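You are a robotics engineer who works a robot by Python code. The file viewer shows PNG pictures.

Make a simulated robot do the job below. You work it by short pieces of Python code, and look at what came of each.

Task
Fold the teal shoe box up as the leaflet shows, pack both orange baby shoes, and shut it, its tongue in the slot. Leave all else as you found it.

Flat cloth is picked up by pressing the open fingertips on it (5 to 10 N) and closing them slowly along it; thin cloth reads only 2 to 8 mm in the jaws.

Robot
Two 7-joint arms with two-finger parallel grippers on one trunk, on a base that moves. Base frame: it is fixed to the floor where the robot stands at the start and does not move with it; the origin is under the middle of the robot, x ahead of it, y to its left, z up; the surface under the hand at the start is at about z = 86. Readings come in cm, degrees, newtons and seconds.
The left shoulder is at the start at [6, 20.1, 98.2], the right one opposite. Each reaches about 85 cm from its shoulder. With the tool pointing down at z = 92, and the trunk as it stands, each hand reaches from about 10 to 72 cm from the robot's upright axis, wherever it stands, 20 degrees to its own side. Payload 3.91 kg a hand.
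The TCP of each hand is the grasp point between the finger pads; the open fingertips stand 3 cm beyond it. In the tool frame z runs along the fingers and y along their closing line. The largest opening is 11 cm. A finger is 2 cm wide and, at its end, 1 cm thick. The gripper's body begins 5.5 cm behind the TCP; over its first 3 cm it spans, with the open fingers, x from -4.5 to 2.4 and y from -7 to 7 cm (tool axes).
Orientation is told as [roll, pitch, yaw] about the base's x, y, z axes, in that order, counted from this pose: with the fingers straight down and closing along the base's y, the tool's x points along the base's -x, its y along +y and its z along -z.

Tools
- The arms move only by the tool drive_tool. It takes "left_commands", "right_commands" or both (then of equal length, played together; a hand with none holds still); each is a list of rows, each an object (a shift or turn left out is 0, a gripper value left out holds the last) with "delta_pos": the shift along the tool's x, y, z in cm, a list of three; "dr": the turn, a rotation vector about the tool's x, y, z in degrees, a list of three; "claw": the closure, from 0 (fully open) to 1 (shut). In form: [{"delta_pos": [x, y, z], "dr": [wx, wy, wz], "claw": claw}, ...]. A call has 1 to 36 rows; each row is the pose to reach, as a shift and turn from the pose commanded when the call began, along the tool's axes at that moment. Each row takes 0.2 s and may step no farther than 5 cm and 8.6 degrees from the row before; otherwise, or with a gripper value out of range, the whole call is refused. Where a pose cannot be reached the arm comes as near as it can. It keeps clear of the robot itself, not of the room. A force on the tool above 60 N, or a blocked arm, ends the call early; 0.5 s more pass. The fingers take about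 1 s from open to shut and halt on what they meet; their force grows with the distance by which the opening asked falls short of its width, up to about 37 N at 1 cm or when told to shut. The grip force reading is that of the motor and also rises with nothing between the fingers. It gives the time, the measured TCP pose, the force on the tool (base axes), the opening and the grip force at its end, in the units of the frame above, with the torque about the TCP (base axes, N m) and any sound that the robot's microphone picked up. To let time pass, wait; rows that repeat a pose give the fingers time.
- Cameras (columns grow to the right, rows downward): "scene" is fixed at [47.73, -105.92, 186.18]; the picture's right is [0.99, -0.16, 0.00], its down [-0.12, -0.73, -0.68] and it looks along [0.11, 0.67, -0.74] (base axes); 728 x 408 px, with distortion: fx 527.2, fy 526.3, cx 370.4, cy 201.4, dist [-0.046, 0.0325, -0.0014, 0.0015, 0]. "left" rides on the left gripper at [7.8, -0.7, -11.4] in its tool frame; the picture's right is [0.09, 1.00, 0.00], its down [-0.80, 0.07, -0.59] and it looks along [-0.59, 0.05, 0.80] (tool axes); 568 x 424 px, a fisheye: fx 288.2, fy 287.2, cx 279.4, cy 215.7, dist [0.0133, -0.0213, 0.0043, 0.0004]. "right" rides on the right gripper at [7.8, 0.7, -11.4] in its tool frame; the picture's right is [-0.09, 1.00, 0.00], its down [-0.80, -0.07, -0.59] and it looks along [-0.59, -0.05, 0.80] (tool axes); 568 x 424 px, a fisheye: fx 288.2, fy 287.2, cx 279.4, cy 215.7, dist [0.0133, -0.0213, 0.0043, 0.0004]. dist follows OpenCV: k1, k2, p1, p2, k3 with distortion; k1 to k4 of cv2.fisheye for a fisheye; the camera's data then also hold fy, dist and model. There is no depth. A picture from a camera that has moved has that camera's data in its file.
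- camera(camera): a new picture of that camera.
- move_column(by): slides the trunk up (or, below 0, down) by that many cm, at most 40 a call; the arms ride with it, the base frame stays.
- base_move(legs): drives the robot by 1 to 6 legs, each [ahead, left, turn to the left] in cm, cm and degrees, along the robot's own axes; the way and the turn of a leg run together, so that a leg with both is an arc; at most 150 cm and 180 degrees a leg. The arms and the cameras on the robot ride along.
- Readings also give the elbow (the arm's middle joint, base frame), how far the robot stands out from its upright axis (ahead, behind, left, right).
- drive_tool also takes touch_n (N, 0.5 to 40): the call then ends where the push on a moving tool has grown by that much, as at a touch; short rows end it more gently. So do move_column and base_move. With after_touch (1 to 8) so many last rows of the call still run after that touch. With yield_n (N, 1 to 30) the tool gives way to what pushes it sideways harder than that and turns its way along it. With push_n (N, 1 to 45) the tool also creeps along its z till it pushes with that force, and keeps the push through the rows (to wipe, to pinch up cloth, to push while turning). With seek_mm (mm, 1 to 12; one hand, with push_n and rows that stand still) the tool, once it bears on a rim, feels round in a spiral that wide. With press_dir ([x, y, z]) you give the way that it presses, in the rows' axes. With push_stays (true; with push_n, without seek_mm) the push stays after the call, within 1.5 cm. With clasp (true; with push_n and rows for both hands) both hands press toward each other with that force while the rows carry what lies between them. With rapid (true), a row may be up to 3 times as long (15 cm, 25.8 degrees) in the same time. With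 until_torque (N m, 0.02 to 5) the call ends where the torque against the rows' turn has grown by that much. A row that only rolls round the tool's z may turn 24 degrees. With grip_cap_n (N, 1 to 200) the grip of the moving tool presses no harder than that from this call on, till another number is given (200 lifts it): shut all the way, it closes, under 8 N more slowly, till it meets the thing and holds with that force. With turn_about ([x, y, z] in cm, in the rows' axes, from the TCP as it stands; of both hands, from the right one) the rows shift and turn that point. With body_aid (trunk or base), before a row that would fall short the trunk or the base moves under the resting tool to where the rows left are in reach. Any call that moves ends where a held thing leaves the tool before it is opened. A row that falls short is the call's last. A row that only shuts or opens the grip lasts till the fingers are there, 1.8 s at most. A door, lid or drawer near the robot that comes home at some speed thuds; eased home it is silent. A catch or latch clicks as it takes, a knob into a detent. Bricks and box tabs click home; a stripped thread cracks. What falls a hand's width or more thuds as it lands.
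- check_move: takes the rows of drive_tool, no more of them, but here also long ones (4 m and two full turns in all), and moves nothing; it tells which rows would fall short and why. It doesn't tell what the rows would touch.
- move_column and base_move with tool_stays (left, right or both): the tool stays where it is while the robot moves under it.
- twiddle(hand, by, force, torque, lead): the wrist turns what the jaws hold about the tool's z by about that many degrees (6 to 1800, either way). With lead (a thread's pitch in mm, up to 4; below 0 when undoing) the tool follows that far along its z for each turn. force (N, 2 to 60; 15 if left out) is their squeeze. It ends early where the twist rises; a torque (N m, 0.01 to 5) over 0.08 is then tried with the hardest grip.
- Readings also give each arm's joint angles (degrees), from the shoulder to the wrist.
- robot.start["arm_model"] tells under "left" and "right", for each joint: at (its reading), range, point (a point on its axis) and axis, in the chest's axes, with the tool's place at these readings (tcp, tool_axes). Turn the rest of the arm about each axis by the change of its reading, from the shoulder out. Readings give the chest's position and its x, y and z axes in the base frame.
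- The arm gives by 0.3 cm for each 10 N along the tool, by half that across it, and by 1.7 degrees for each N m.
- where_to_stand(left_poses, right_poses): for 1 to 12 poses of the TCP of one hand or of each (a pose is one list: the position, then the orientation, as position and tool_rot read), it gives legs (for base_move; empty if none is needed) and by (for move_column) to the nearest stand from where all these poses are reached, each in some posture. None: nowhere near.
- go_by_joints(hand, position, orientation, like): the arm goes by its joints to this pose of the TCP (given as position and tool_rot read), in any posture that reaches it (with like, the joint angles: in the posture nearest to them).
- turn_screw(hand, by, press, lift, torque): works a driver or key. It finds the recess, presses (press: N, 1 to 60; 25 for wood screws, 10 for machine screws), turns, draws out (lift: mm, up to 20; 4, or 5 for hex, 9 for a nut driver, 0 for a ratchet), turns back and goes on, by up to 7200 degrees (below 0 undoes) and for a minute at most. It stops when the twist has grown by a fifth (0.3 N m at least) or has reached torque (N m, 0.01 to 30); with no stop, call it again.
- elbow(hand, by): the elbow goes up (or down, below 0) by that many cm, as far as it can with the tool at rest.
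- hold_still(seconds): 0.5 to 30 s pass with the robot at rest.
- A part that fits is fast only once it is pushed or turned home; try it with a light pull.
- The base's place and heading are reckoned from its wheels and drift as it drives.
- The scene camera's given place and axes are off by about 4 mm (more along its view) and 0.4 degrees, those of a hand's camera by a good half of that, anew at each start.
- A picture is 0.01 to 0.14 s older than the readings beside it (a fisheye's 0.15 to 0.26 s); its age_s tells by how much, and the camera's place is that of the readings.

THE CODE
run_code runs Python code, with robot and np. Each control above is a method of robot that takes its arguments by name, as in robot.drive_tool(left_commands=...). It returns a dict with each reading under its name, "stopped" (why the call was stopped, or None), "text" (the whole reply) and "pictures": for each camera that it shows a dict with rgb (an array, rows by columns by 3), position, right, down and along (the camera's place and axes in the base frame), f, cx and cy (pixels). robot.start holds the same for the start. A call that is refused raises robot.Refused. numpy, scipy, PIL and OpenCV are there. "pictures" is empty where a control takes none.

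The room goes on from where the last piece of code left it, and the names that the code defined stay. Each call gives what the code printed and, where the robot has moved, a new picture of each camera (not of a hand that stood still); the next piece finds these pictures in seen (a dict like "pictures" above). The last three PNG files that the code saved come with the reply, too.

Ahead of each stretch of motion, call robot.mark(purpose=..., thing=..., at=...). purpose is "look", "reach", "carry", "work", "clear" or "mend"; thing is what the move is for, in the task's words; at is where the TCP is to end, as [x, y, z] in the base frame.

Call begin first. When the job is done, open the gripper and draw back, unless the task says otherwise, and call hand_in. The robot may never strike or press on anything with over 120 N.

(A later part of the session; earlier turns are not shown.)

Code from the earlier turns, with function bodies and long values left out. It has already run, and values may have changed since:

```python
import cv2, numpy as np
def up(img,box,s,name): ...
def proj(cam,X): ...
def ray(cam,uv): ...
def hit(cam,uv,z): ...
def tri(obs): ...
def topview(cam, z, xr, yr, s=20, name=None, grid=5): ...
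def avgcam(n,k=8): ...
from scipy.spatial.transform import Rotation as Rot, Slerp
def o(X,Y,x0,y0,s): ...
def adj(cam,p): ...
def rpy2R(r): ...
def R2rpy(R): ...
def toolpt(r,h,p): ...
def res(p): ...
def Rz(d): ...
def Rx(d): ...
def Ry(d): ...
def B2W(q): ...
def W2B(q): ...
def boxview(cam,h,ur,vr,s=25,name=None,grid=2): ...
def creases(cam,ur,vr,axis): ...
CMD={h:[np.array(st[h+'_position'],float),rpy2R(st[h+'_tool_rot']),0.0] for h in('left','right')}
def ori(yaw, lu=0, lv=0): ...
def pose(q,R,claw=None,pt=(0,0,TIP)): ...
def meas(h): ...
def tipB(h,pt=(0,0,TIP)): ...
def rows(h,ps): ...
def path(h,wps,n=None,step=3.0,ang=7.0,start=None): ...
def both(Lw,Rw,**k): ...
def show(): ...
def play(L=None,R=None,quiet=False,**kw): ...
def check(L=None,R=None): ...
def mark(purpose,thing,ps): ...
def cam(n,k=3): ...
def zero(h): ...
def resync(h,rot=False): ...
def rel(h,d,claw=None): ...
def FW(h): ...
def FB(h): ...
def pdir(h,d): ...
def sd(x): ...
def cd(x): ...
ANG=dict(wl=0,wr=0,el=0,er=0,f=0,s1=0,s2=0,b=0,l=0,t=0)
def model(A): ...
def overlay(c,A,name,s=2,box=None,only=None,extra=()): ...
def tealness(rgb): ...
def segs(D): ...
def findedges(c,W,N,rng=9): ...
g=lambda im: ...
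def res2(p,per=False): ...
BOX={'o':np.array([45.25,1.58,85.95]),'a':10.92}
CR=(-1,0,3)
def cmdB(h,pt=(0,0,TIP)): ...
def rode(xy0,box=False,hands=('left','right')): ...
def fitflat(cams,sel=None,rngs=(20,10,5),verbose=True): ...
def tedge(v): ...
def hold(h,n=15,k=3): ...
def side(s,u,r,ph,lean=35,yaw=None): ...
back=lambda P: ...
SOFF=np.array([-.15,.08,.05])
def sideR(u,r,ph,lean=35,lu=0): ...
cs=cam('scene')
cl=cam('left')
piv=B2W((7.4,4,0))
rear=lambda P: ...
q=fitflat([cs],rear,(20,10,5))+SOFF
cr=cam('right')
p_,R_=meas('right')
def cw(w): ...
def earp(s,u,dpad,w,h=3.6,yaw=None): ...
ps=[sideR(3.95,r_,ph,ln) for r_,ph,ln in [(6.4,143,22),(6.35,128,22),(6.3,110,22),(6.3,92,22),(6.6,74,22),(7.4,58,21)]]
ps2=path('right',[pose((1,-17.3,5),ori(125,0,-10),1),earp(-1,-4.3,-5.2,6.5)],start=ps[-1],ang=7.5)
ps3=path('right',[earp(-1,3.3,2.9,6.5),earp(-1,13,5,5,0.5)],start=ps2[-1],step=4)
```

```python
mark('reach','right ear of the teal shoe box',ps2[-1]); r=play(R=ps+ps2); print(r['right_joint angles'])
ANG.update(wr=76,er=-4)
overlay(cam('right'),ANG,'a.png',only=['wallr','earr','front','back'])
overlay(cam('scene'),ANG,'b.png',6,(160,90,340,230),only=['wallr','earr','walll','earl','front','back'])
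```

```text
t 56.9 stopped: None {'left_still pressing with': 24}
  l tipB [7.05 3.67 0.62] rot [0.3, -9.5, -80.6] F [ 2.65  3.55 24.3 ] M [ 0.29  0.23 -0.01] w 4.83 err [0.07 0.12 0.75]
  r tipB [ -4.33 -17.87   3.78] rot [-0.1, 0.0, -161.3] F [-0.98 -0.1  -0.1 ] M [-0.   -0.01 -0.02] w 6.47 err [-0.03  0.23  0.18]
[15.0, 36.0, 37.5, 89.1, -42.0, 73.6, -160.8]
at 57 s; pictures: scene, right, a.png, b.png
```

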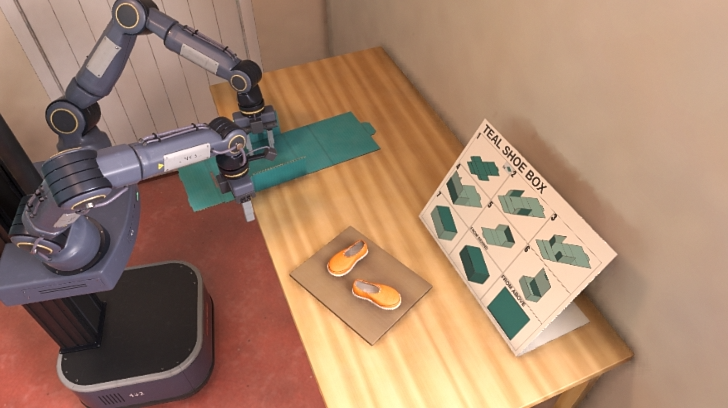

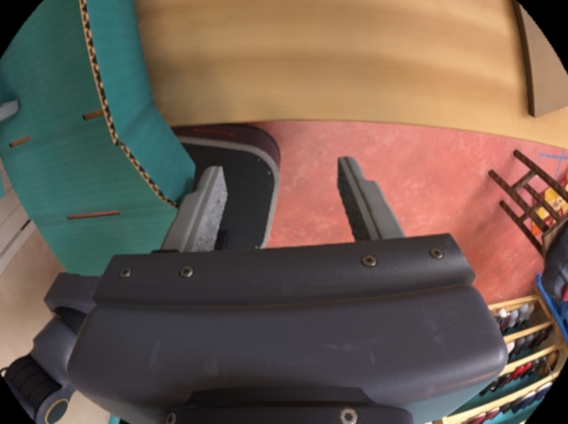

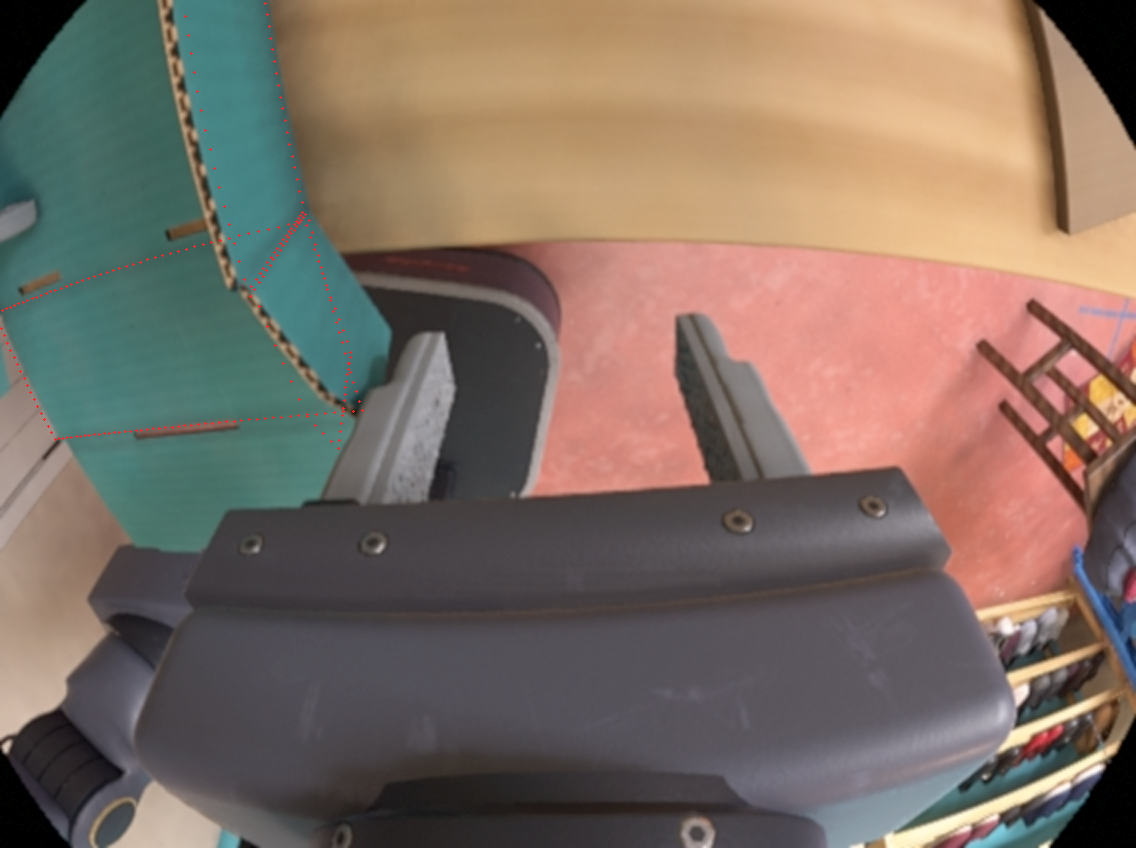

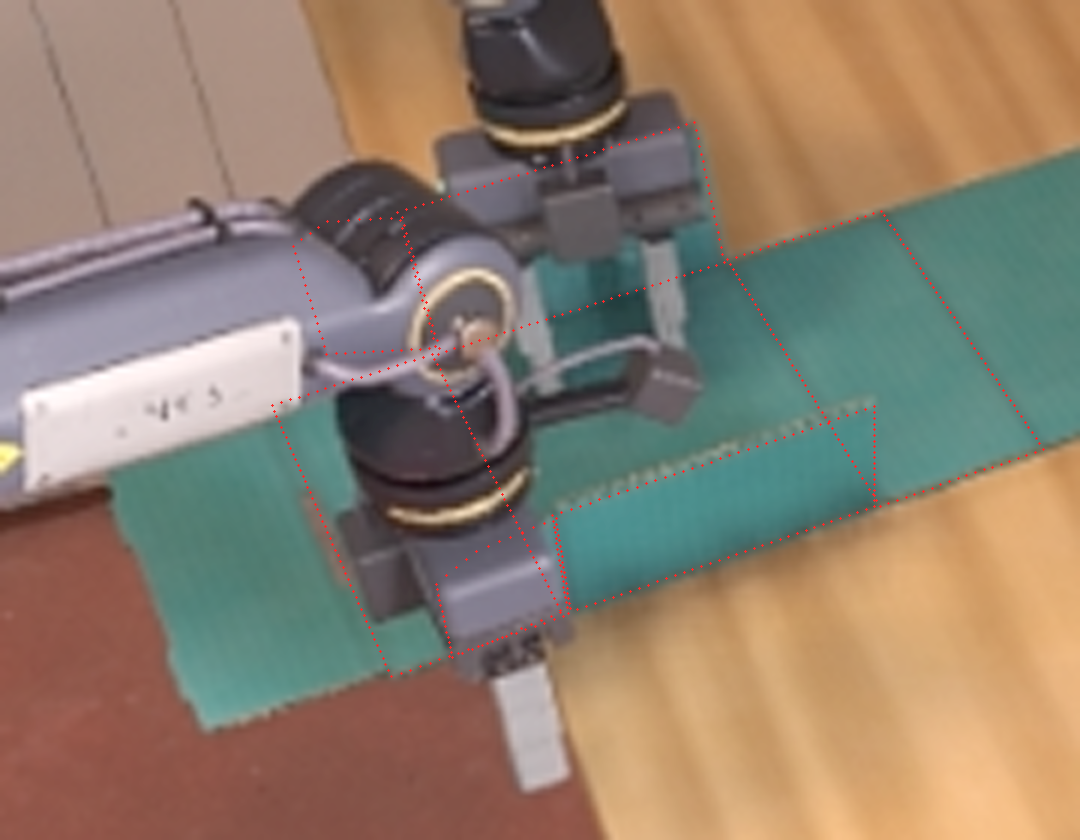

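```python
resync('right',True)
EAR=[(-4.4,-3.8,6.5),(-4.5,-2.4,6.5),(-4.5,-1.1,6.5),(-4.2,0.2,6.5),(-3.6,1.3,6.5),(-2.7,2.2,6.5),(-1.6,2.8,6.5),(-0.5,2.9,6.5),(0.5,2.8,5.4),(1.3,2.6,4.3),(2.1,2.3,3.2),(2.7,1.8,2.2),(3.1,1.3,1.5),(3.2,0.75,0.9),(3.2,0.75,0.9),(3.2,0.75,0.9)]
ps=[earp(-1,*a) for a in EAR]
mark('work','fold the right ear of the teal shoe box in',ps[-1]); r=play(R=ps[:8],grip_cap_n=12)
overlay(cam('right'),{**ANG,'wr':80,'er':92},'a.png',only=['wallr','earr','front','back'])
```

```text
t 58.9 stopped: None {'left_still pressing with': 24}
  l tipB [7.36 3.75 0.78] rot [0.9, -8.9, -80.6] F [12.3  10.15 21.8 ] M [ 0.45 -0.01 -0.18] w 4.75 err [0.34 0.18 0.91]
  r tipB [ -1.33 -10.68   3.71] rot [0.6, -1.9, -160.5] F [-19.38 -13.08   1.6 ] M [-0.4   0.19  0.51] w 6.31 err [-0.73 -0.65  0.11]
at 59 s; pictures: scene, right, left, a.png
```

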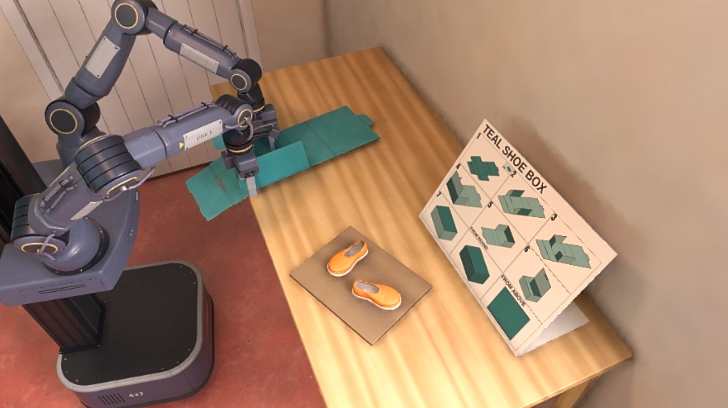

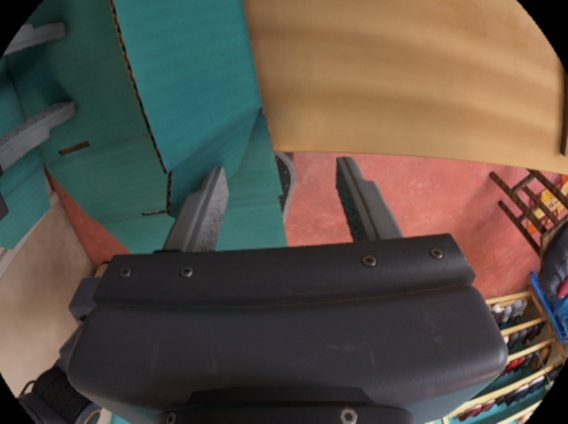

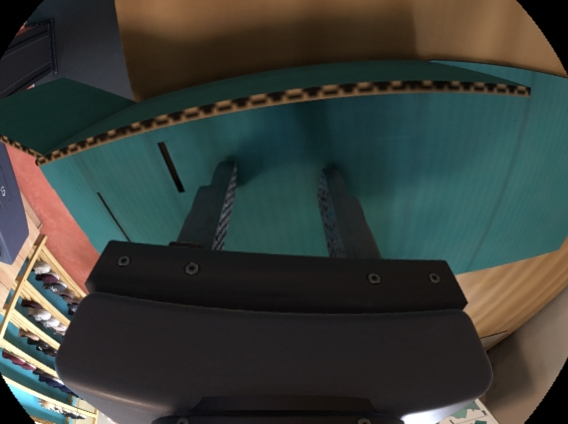

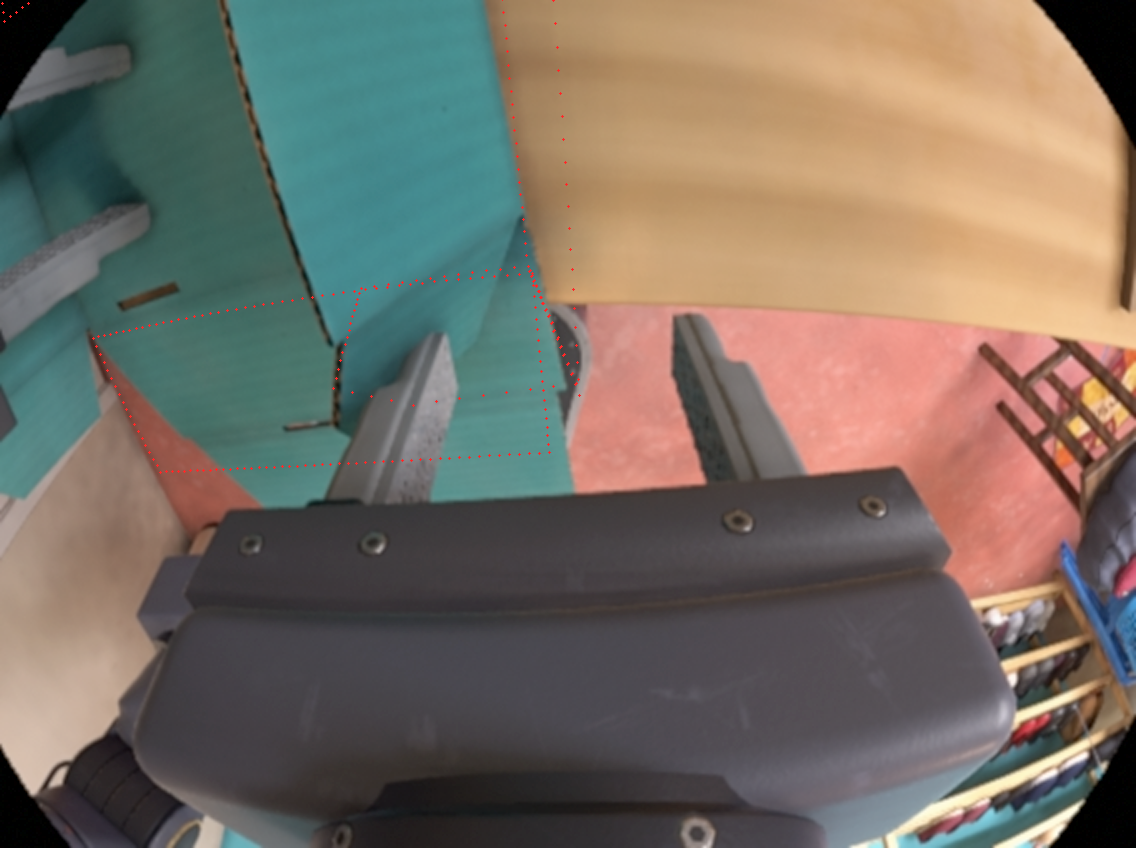

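```python
ps=path('right',[earp(-1,-2.2,1.6,6.5),earp(-1,-3.0,-0.6,6.5),earp(-1,-3.2,-3.6,6.5,4.2),earp(-1,-3.2,-3.6,5,8.8,175),earp(-1,-2.8,0.5,4.5,9.6,170)],step=1.6)
mark('mend','right ear of the teal shoe box',ps[-1]); r=play(R=ps)
cs=cam('scene'); cr=cam('right'); cl=cam('left')
piv=B2W((7.4,4,0)); BOX['o']=piv+Rz(5)@(BOX['o']-piv); BOX['a']+=5
SOFF=np.array([-.05,.03,.08])
q=fitflat([cs],rear,(20,10,5))+SOFF; BOX['o'][:2]=q[:2]; BOX['a']=q[2]
show(); print([tedge(v) for v in (-10,0,10)])
ANG.update(wr=78,er=8)
overlay(cr,ANG,'a.png',only=['wallr','earr','front','back','slotr','slotl','slot'])
overlay(cs,ANG,'b.png',5,(160,80,400,240))
overlay(cl,ANG,'c.png',only=['walll','earl','front','back','slotl','slot'])
```

```text
t 62.0 stopped: None {'left_still pressing with': 24}
  l tipB [7.07 3.83 0.39] rot [0.3, -9.4, -80.8] F [ 5.86  6.59 24.6 ] M [ 0.35  0.18 -0.2 ] w 4.81 err [0.08 0.28 0.52]
  r tipB [ -2.74 -11.47   9.53] rot [-0.2, -0.1, -171.8] F [ 0.57  0.76 -0.4 ] M [ 0.01 -0.01 -0.02] w 4.45 err [ 0.06 -0.08 -0.07]
[29.56  3.29 22.93] [36] 0.09
  l tipB [6.73 3.43 0.39] rot [0.3, -9.4, -80.8] F [ 6.39  6.09 24.6 ] M [ 0.37  0.15 -0.2 ] w 4.81 err [0.11 0.27 0.52]
  r tipB [ -4.31 -11.01   9.53] rot [-0.2, -0.1, -171.8] F [ 0.63  0.71 -0.4 ] M [ 0.01 -0.01 -0.02] w 4.45 err [ 0.06 -0.09 -0.07]
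[np.float64(-3.146790031942735), np.float64(-1.5291175806962745), np.float64(0.08855487055018552)]
at 62 s; pictures: scene, right, a.png, b.png, c.png
```

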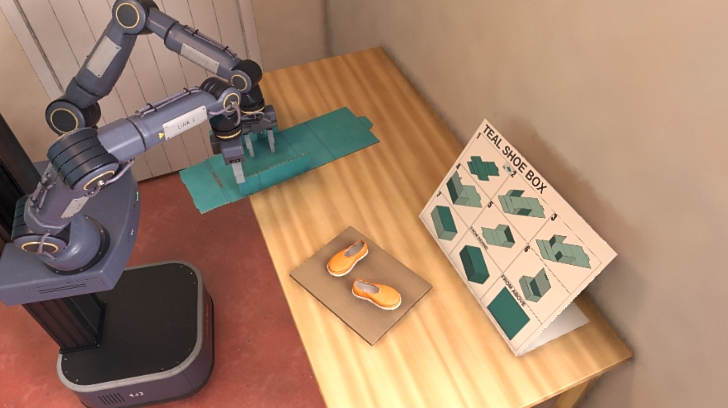

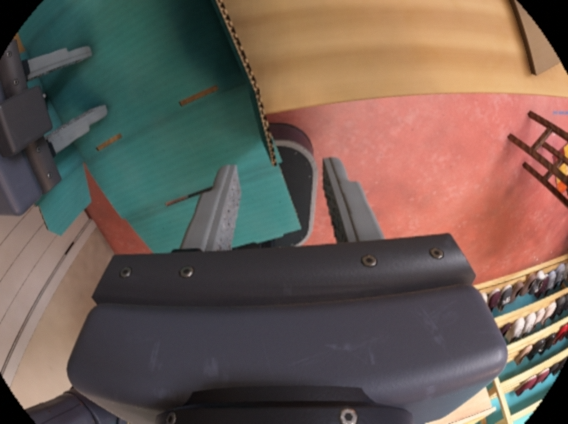

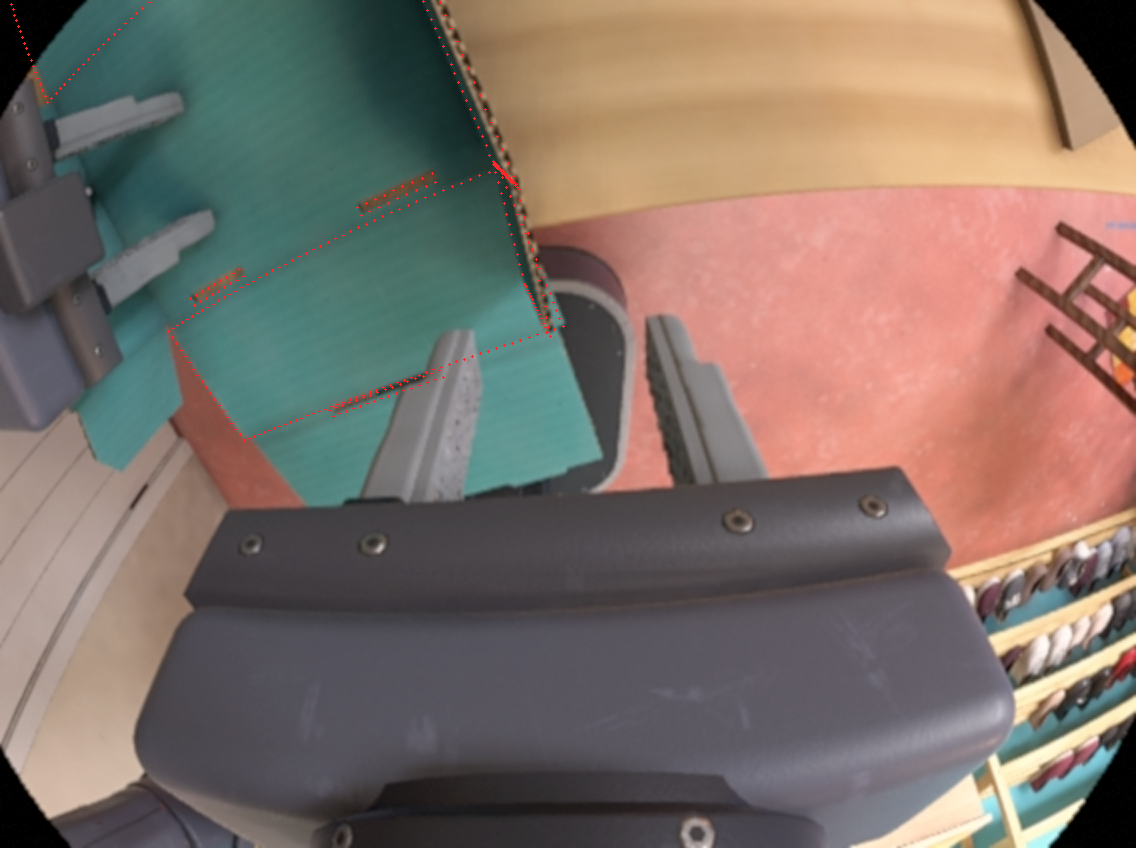

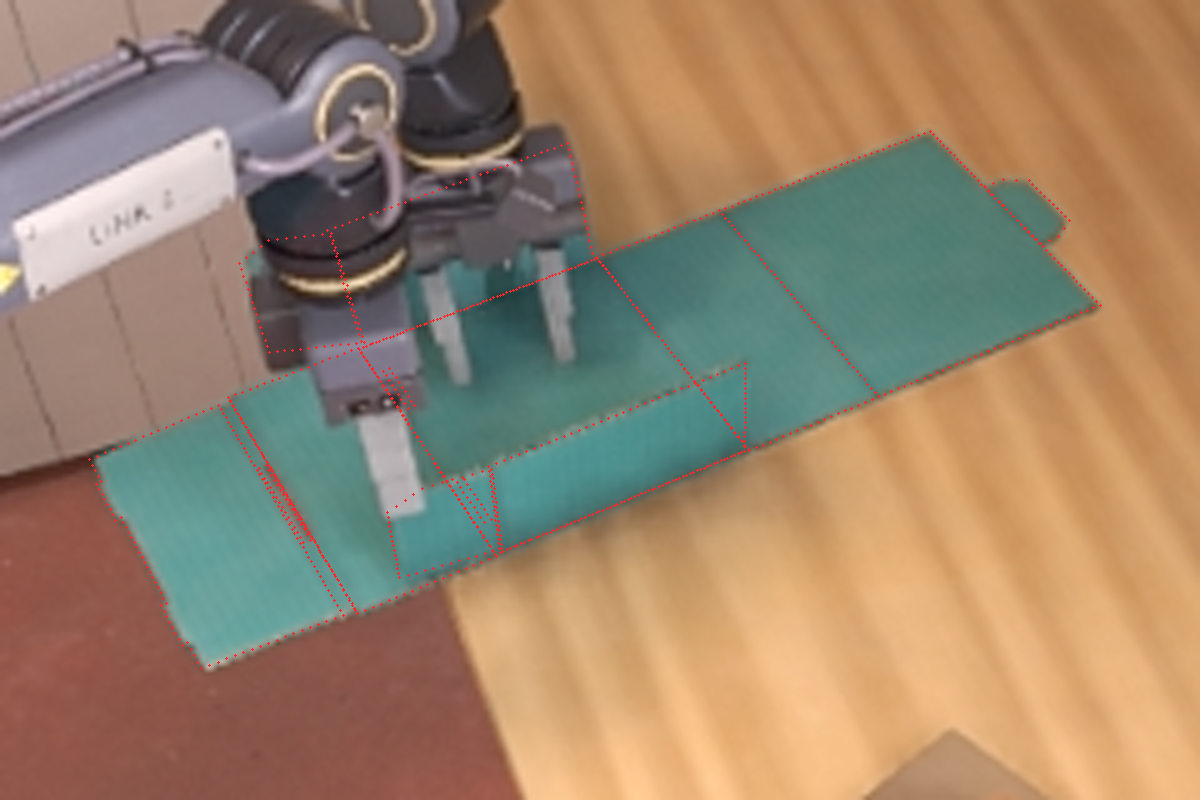

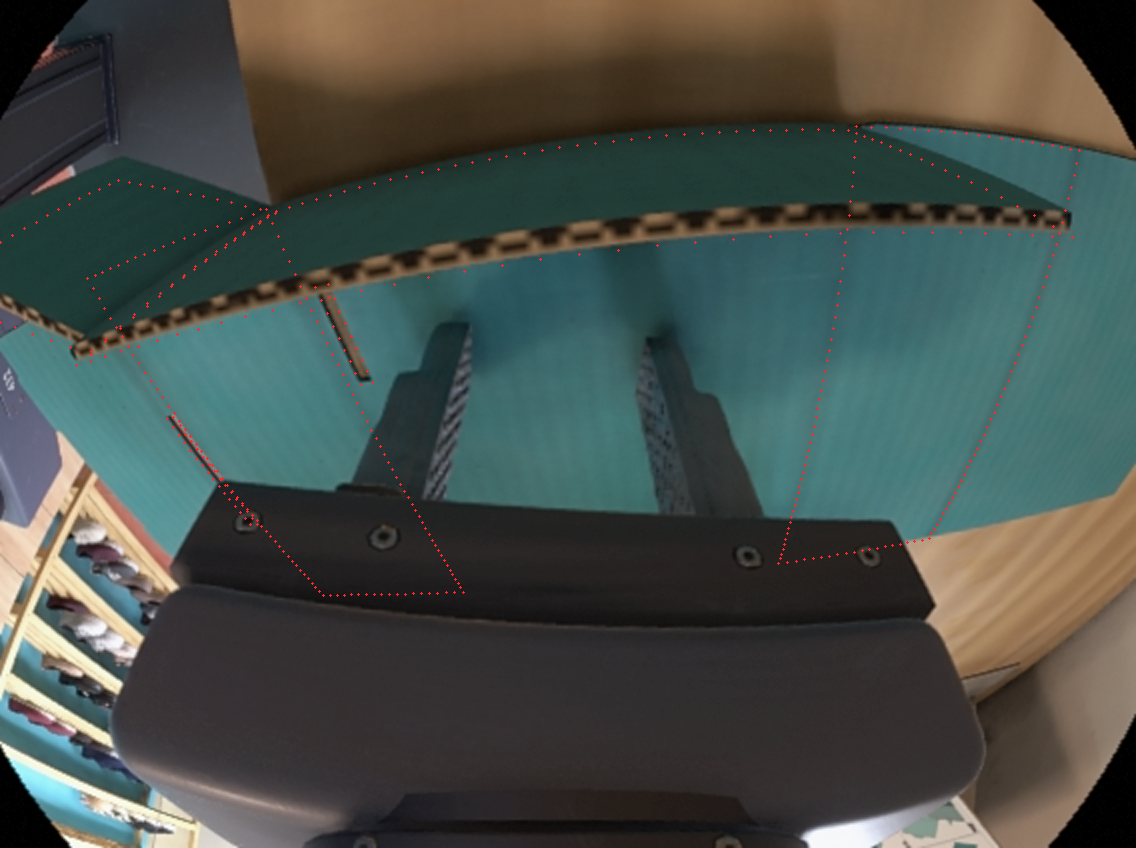

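```python
resync('left'); hold('left',14,2)
def earg(s,e,w,h=5.55,r=4.15,dd=0):
    return pose((0.38-r*cd(e),s*(9.68-r*sd(e)-dd),h),ori(180-e if s<0 else -180+e),cw(w))
ps=path('right',[earg(-1,14,4.5,8.6,dd=-1.5),earg(-1,15,3,5.55,dd=-1.2)],step=1.3)+[earg(-1,16,0,dd=-.8),earg(-1,18,0,dd=-.3),earg(-1,20,0),earg(-1,20,0),earg(-1,20,0)]
ps[-5][2]=cw(2);ps[-4][2]=cw(1.5)
mark('reach','right ear of the teal shoe box',ps[-1]); r=play(R=ps,grip_cap_n=12)
ps=[earg(-1,e,0) for e in range(26,91,8)]
mark('work','fold the right ear of the teal shoe box in',ps[-1]); r=play(R=ps)
overlay(cam('right'),{**ANG,'wr':90,'er':90},'a.png',only=['wallr','earr','front','back','slotr','slot'])
```

```text
t 62.7 stopped: None {'left_mean force': [3.44, 6.15, 17.68], 'left_still pressing with': 14, 'right_mean force': [-0.23, 0.02, -0.23]}
  l tipB [6.66 3.31 0.46] rot [0.3, -9.4, -80.8] F [ 5.57  4.32 17.68] M [ 0.31  0.09 -0.09] w 4.84 err [0.08 0.11 0.45]
  r tipB [ -4.31 -11.04   9.53] rot [-0.2, -0.1, -171.8] F [-0.2   0.11 -0.23] M [-0.   -0.05  0.  ] w 4.45 err [ 0.06 -0.12 -0.07]
t 65.0 stopped: None {'left_mean force': [1.38, 5.3, 14.16], 'left_still pressing with': 14, 'right_mean force': [-0.07, 0.05, -0.31]}
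  l tipB [6.6  3.28 0.45] rot [0.2, -9.5, -80.7] F [ 3.34  4.34 14.16] M [ 0.27  0.12 -0.1 ] w 4.83 err [0.03 0.08 0.44]
  r tipB [-3.47 -8.42  5.57] rot [0.0, -0.2, -177.3] F [-0.04  0.07 -0.31] M [-0.   -0.05 -0.01] w 1.47 err [ 0.06 -0.16  0.02]
t 67.3 stopped: None {'left_still pressing with': 14}
  l tipB [6.51 3.17 0.4 ] rot [0.4, -9.6, -80.6] F [ 4.07  5.23 13.2 ] M [ 0.23  0.09 -0.06] w 4.83 err [-0.07 -0.02  0.39]
  r tipB [ 0.49 -5.8   5.39] rot [0.3, 0.1, 112.6] F [-2.13 -2.46 -0.7 ] M [-0.16 -0.01 -0.06] w 0.24 err [ 0.13 -0.26 -0.16]
at 67 s; pictures: scene, right, a.png
```

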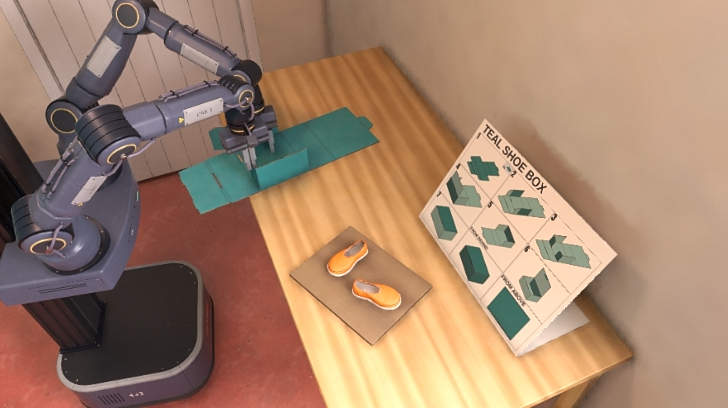

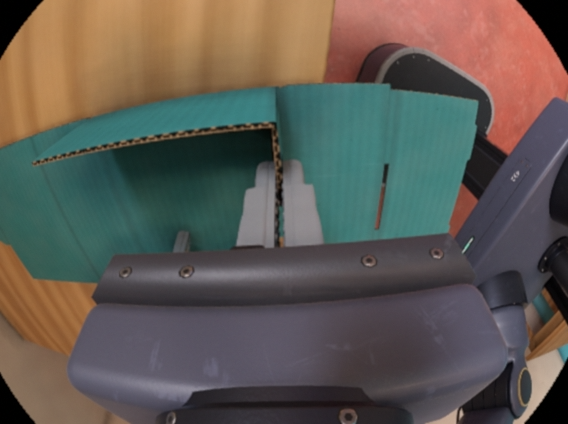

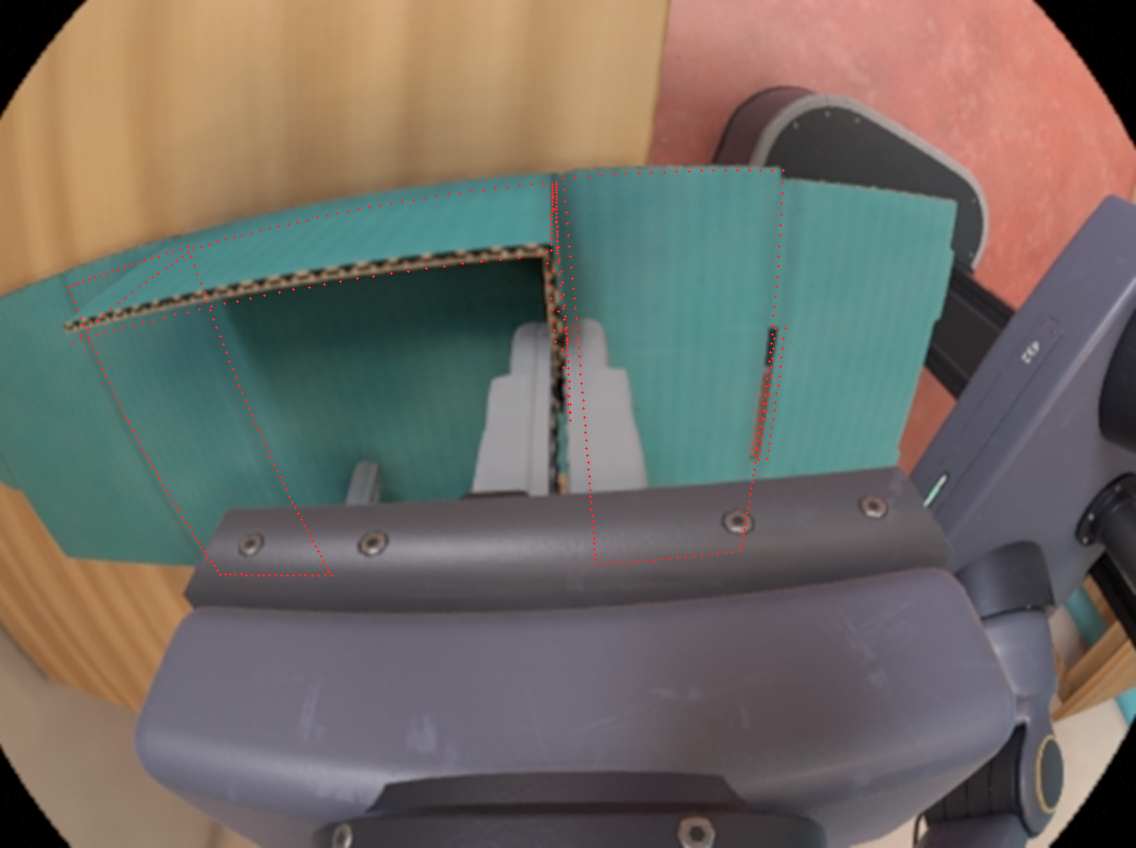

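```python
print(r['right_grip_force'])
ps=[earg(-1,e,0) for e in (98,106,114,122,130,138,146,153,159,162,162,162)]
mark('work','fold the right ear of the teal shoe box in',ps[-1]); r=play(R=ps,grip_cap_n=20)
overlay(cam('right'),{**ANG,'wr':90,'er':160},'a.png',only=['wallr','earr','front','back','slotr','slot'])
```

```text
10.2
t 69.7 stopped: None {'left_mean force': [3.66, 3.26, 13.9], 'left_still pressing with': 14, 'right_mean force': [-3.58, -3.36, 0.08]}
  l tipB [6.71 3.18 0.51] rot [0.4, -9.7, -80.6] F [ 4.64  1.57 13.9 ] M [0.15 0.13 0.01] w 4.83 err [ 0.13 -0.01  0.5 ]
  r tipB [ 4.43 -8.56  5.36] rot [0.1, 0.0, 41.5] F [-4.61 -1.69  0.08] M [-0.12  0.02  0.49] w 0.25 err [ 0.11 -0.16 -0.19]
at 70 s; pictures: scene, right, a.png
```

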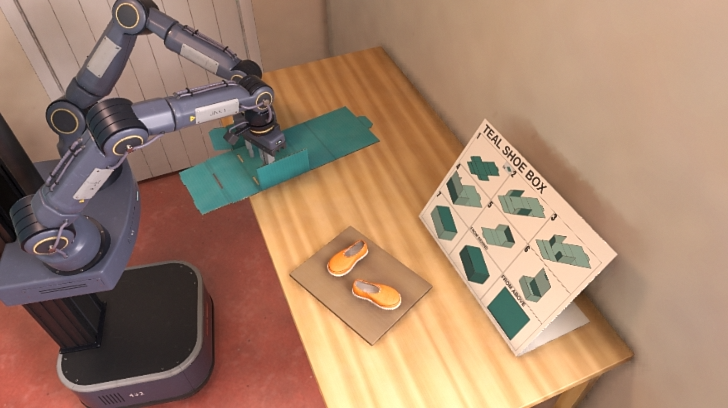

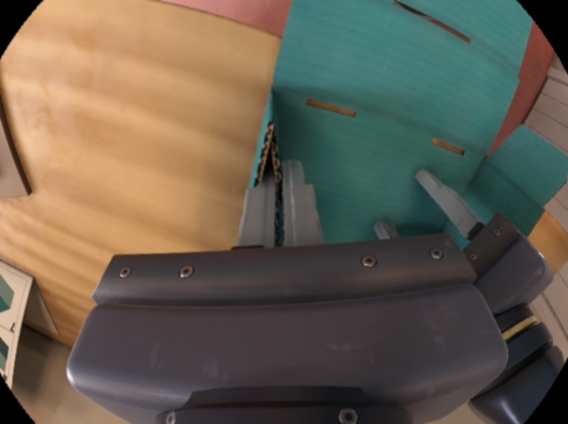

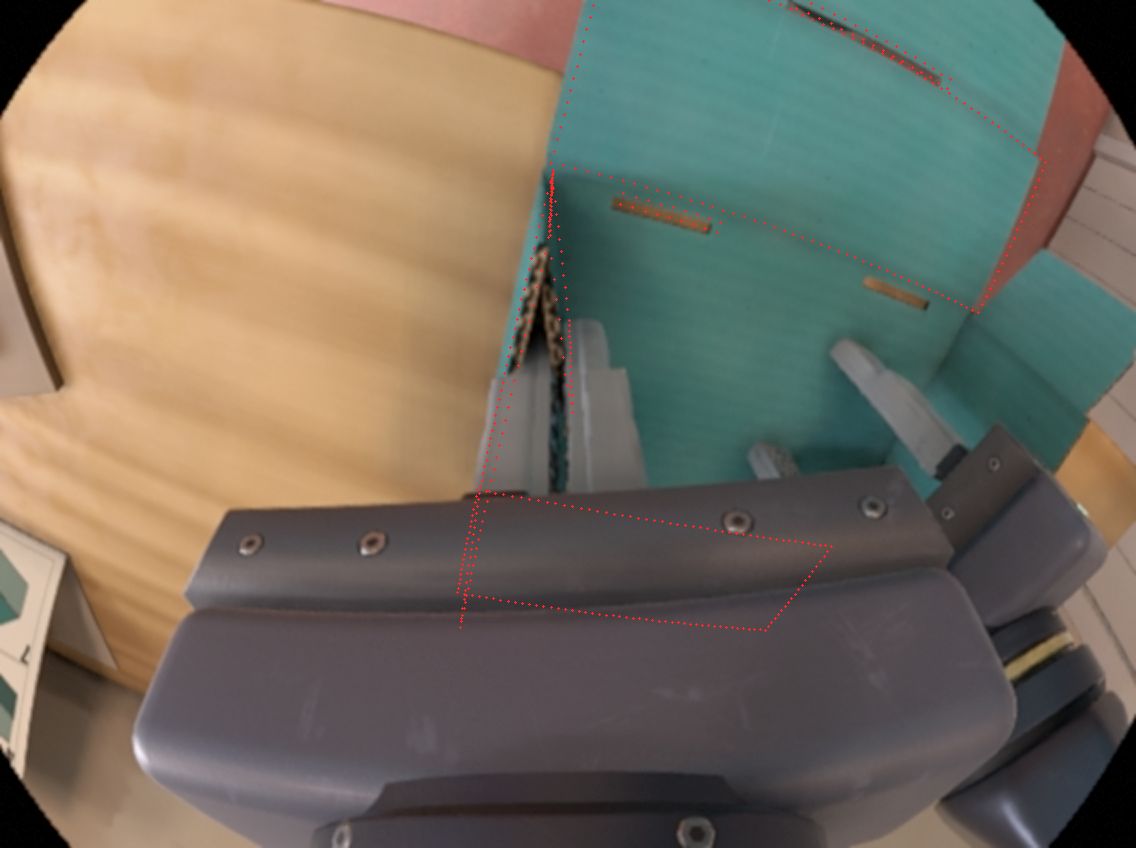

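```python
ps=[earg(-1,e,0) for e in (155,147,139,131,123,115,107,99,91,85)]
mark('work','fold the right ear of the teal shoe box in',ps[-1]); r=play(R=ps,quiet=True)
RH=ori(174)
ps=[earg(-1,85,3),earg(-1,85,3,6.2)]+path('right',[earg(-1,83,5,9.3),pose((6,-8,10),ori(130),cw(7)),pose((12.8,-9.2,9.6),RH,cw(7.5))],start=earg(-1,85,3,6.2),step=2,ang=7.8)
mark('clear','right ear of the teal shoe box',ps[-1]); r=play(R=ps,grip_cap_n=200); print(r['right_joint angles'])
cs=cam('scene'); cr=cam('right')
q=fitflat([cs],rear,(10,5))+SOFF; BOX['o'][:2]=q[:2]; BOX['a']=q[2]
ANG.update(er=81,wr=77)
overlay(cr,ANG,'a.png',only=['wallr','earr','front','back','slotr','lid'])
overlay(cs,ANG,'b.png',5,(160,80,400,240))
```

```text
t 72.1 stopped: None {'left_still pressing with': 14}
t 76.8 stopped: None {'left_still pressing with': 14}
  l tipB [6.67 3.2  0.51] rot [0.3, -9.7, -80.7] F [ 4.8   1.33 13.9 ] M [ 0.16  0.13 -0.07] w 4.83 err [0.09 0.01 0.5 ]
  r tipB [12.87 -9.26  9.56] rot [-0.1, 0.0, -163.0] F [ 0.96  0.46 -0.3 ] M [-0.01 -0.02  0.01] w 7.5 err [ 0.07 -0.06 -0.04]
[-16.5, 76.5, 75.2, 10.0, -91.9, 108.9, -172.5]
[29.6   3.05 23.45] [30] 0.12
at 77 s; pictures: scene, right, a.png, b.png
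```

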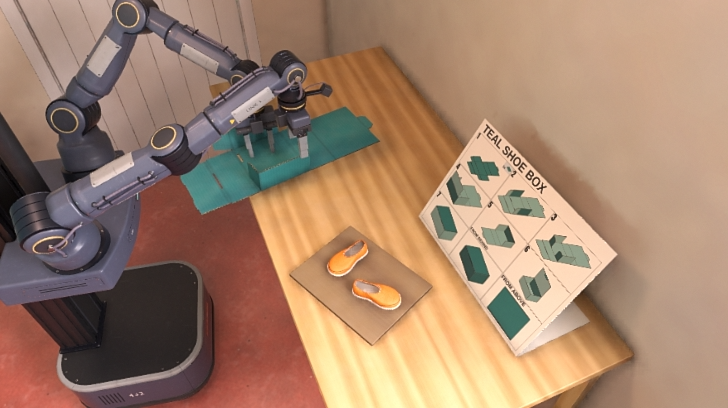

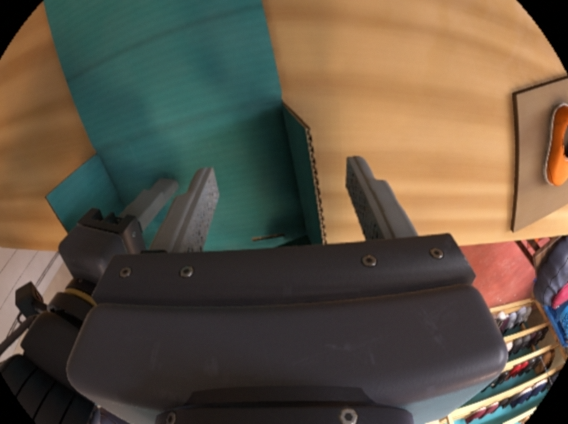

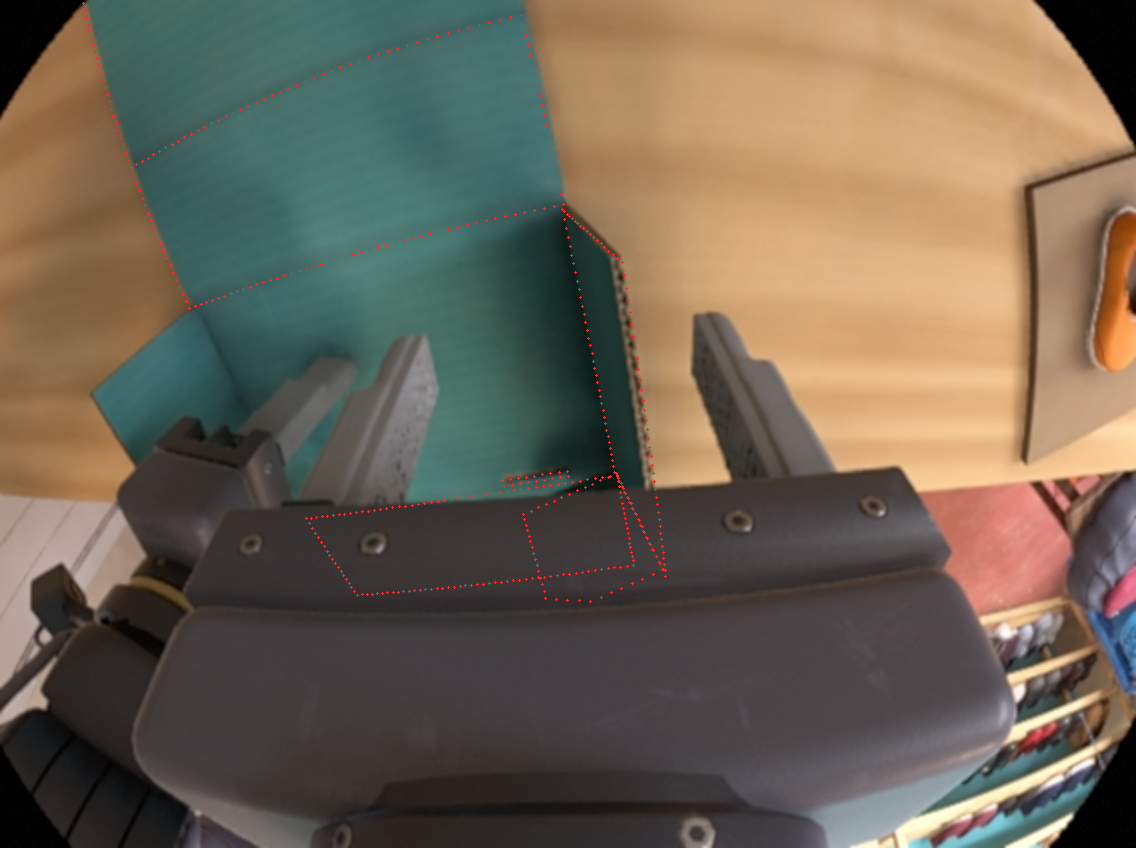

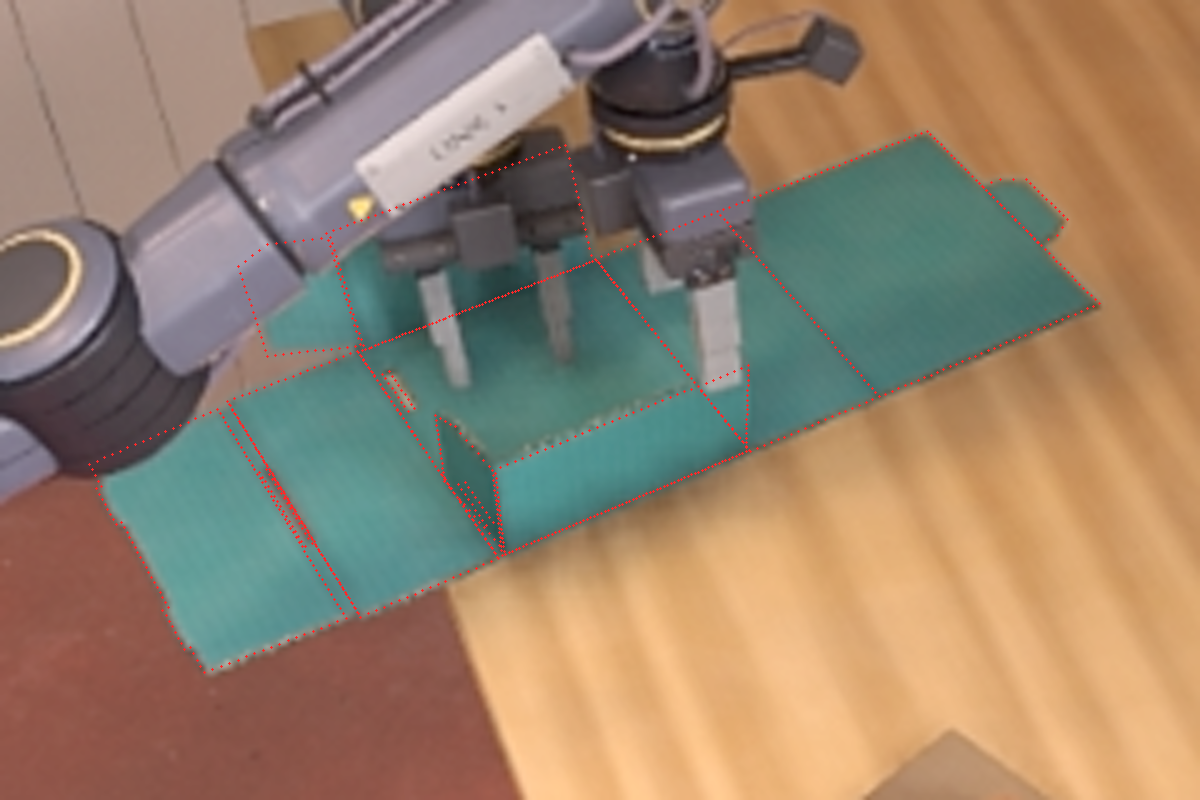

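```python
resync('left',True); resync('right',True)
RH=ori(171)
Lw=[pose((6.5,4.2,5.5),ori(-104,0,9),cw(5)),pose((5,7,9.6),ori(-118,0,6),cw(5)),pose((0,11.5,9.9),ori(-160,0,2),cw(5)),earg(1,-12,5,9.0,dd=-2.3)]
Lp=path('left',Lw,step=2.2,ang=7.8)
Rp=path('right',[pose((13.2,-9.3,6),ori(172),cw(7)),pose((13.35,-9.0,2.5),RH,cw(6)),pose((13.4,-8.1,0.9),RH,cw(4))],n=len(Lp))
check(Lp,Rp)
mark('reach','left ear of the teal shoe box',Lp[-1]); r=play(Lp,Rp); print(r['right_joint angles'],r['left_joint angles'])
hold('right',14,4)
cl=cam('left'); cr=cam('right')
ANG.update(wl=80,el=-31,wr=88)
overlay(cl,ANG,'a.png',only=['walll','earl','earr','front','slotl','slotr','slot'])
overlay(cr,ANG,'b.png',only=['wallr','walll','back','lid'])
```

```text
every row is in reach
t 80.7 stopped: None {}
  l tipB [-3.86 12.94  8.57] rot [0.3, -0.3, -168.9] F [ 0.02  0.54 -0.6 ] M [-0.02  0.01 -0.01] w 4.88 err [-0.17  0.11 -0.43]
  r tipB [13.5  -8.19  0.94] rot [0.3, -0.3, -165.3] F [ 0.34 -0.47  0.  ] M [0.02 0.02 0.03] w 4.0 err [ 0.11 -0.08  0.04]
[-7.1, 81.4, 73.6, 27.4, -88.7, 101.2, -160.1] [0.6, 22.5, 29.4, 100.3, -29.6, 72.4, -131.7]
t 81.9 stopped: None {'left_mean force': [0.1, -0.23, 0.17], 'right_mean force': [2.48, -0.59, 10.21], 'right_still pressing with': 14}
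  l tipB [-3.93 12.78  8.68] rot [0.3, -0.2, -168.8] F [-0.   -0.25  0.17] M [-0.03  0.   -0.03] w 4.88 err [-0.23 -0.05 -0.32]
  r tipB [13.51 -8.2   0.34] rot [-0.4, 0.3, -165.3] F [ 2.04 -1.53 10.21] M [ 0.32 -0.1  -0.03] w 4.02 err [ 0.03 -0.04  0.44]
at 82 s; pictures: scene, right, left, a.png, b.png
```

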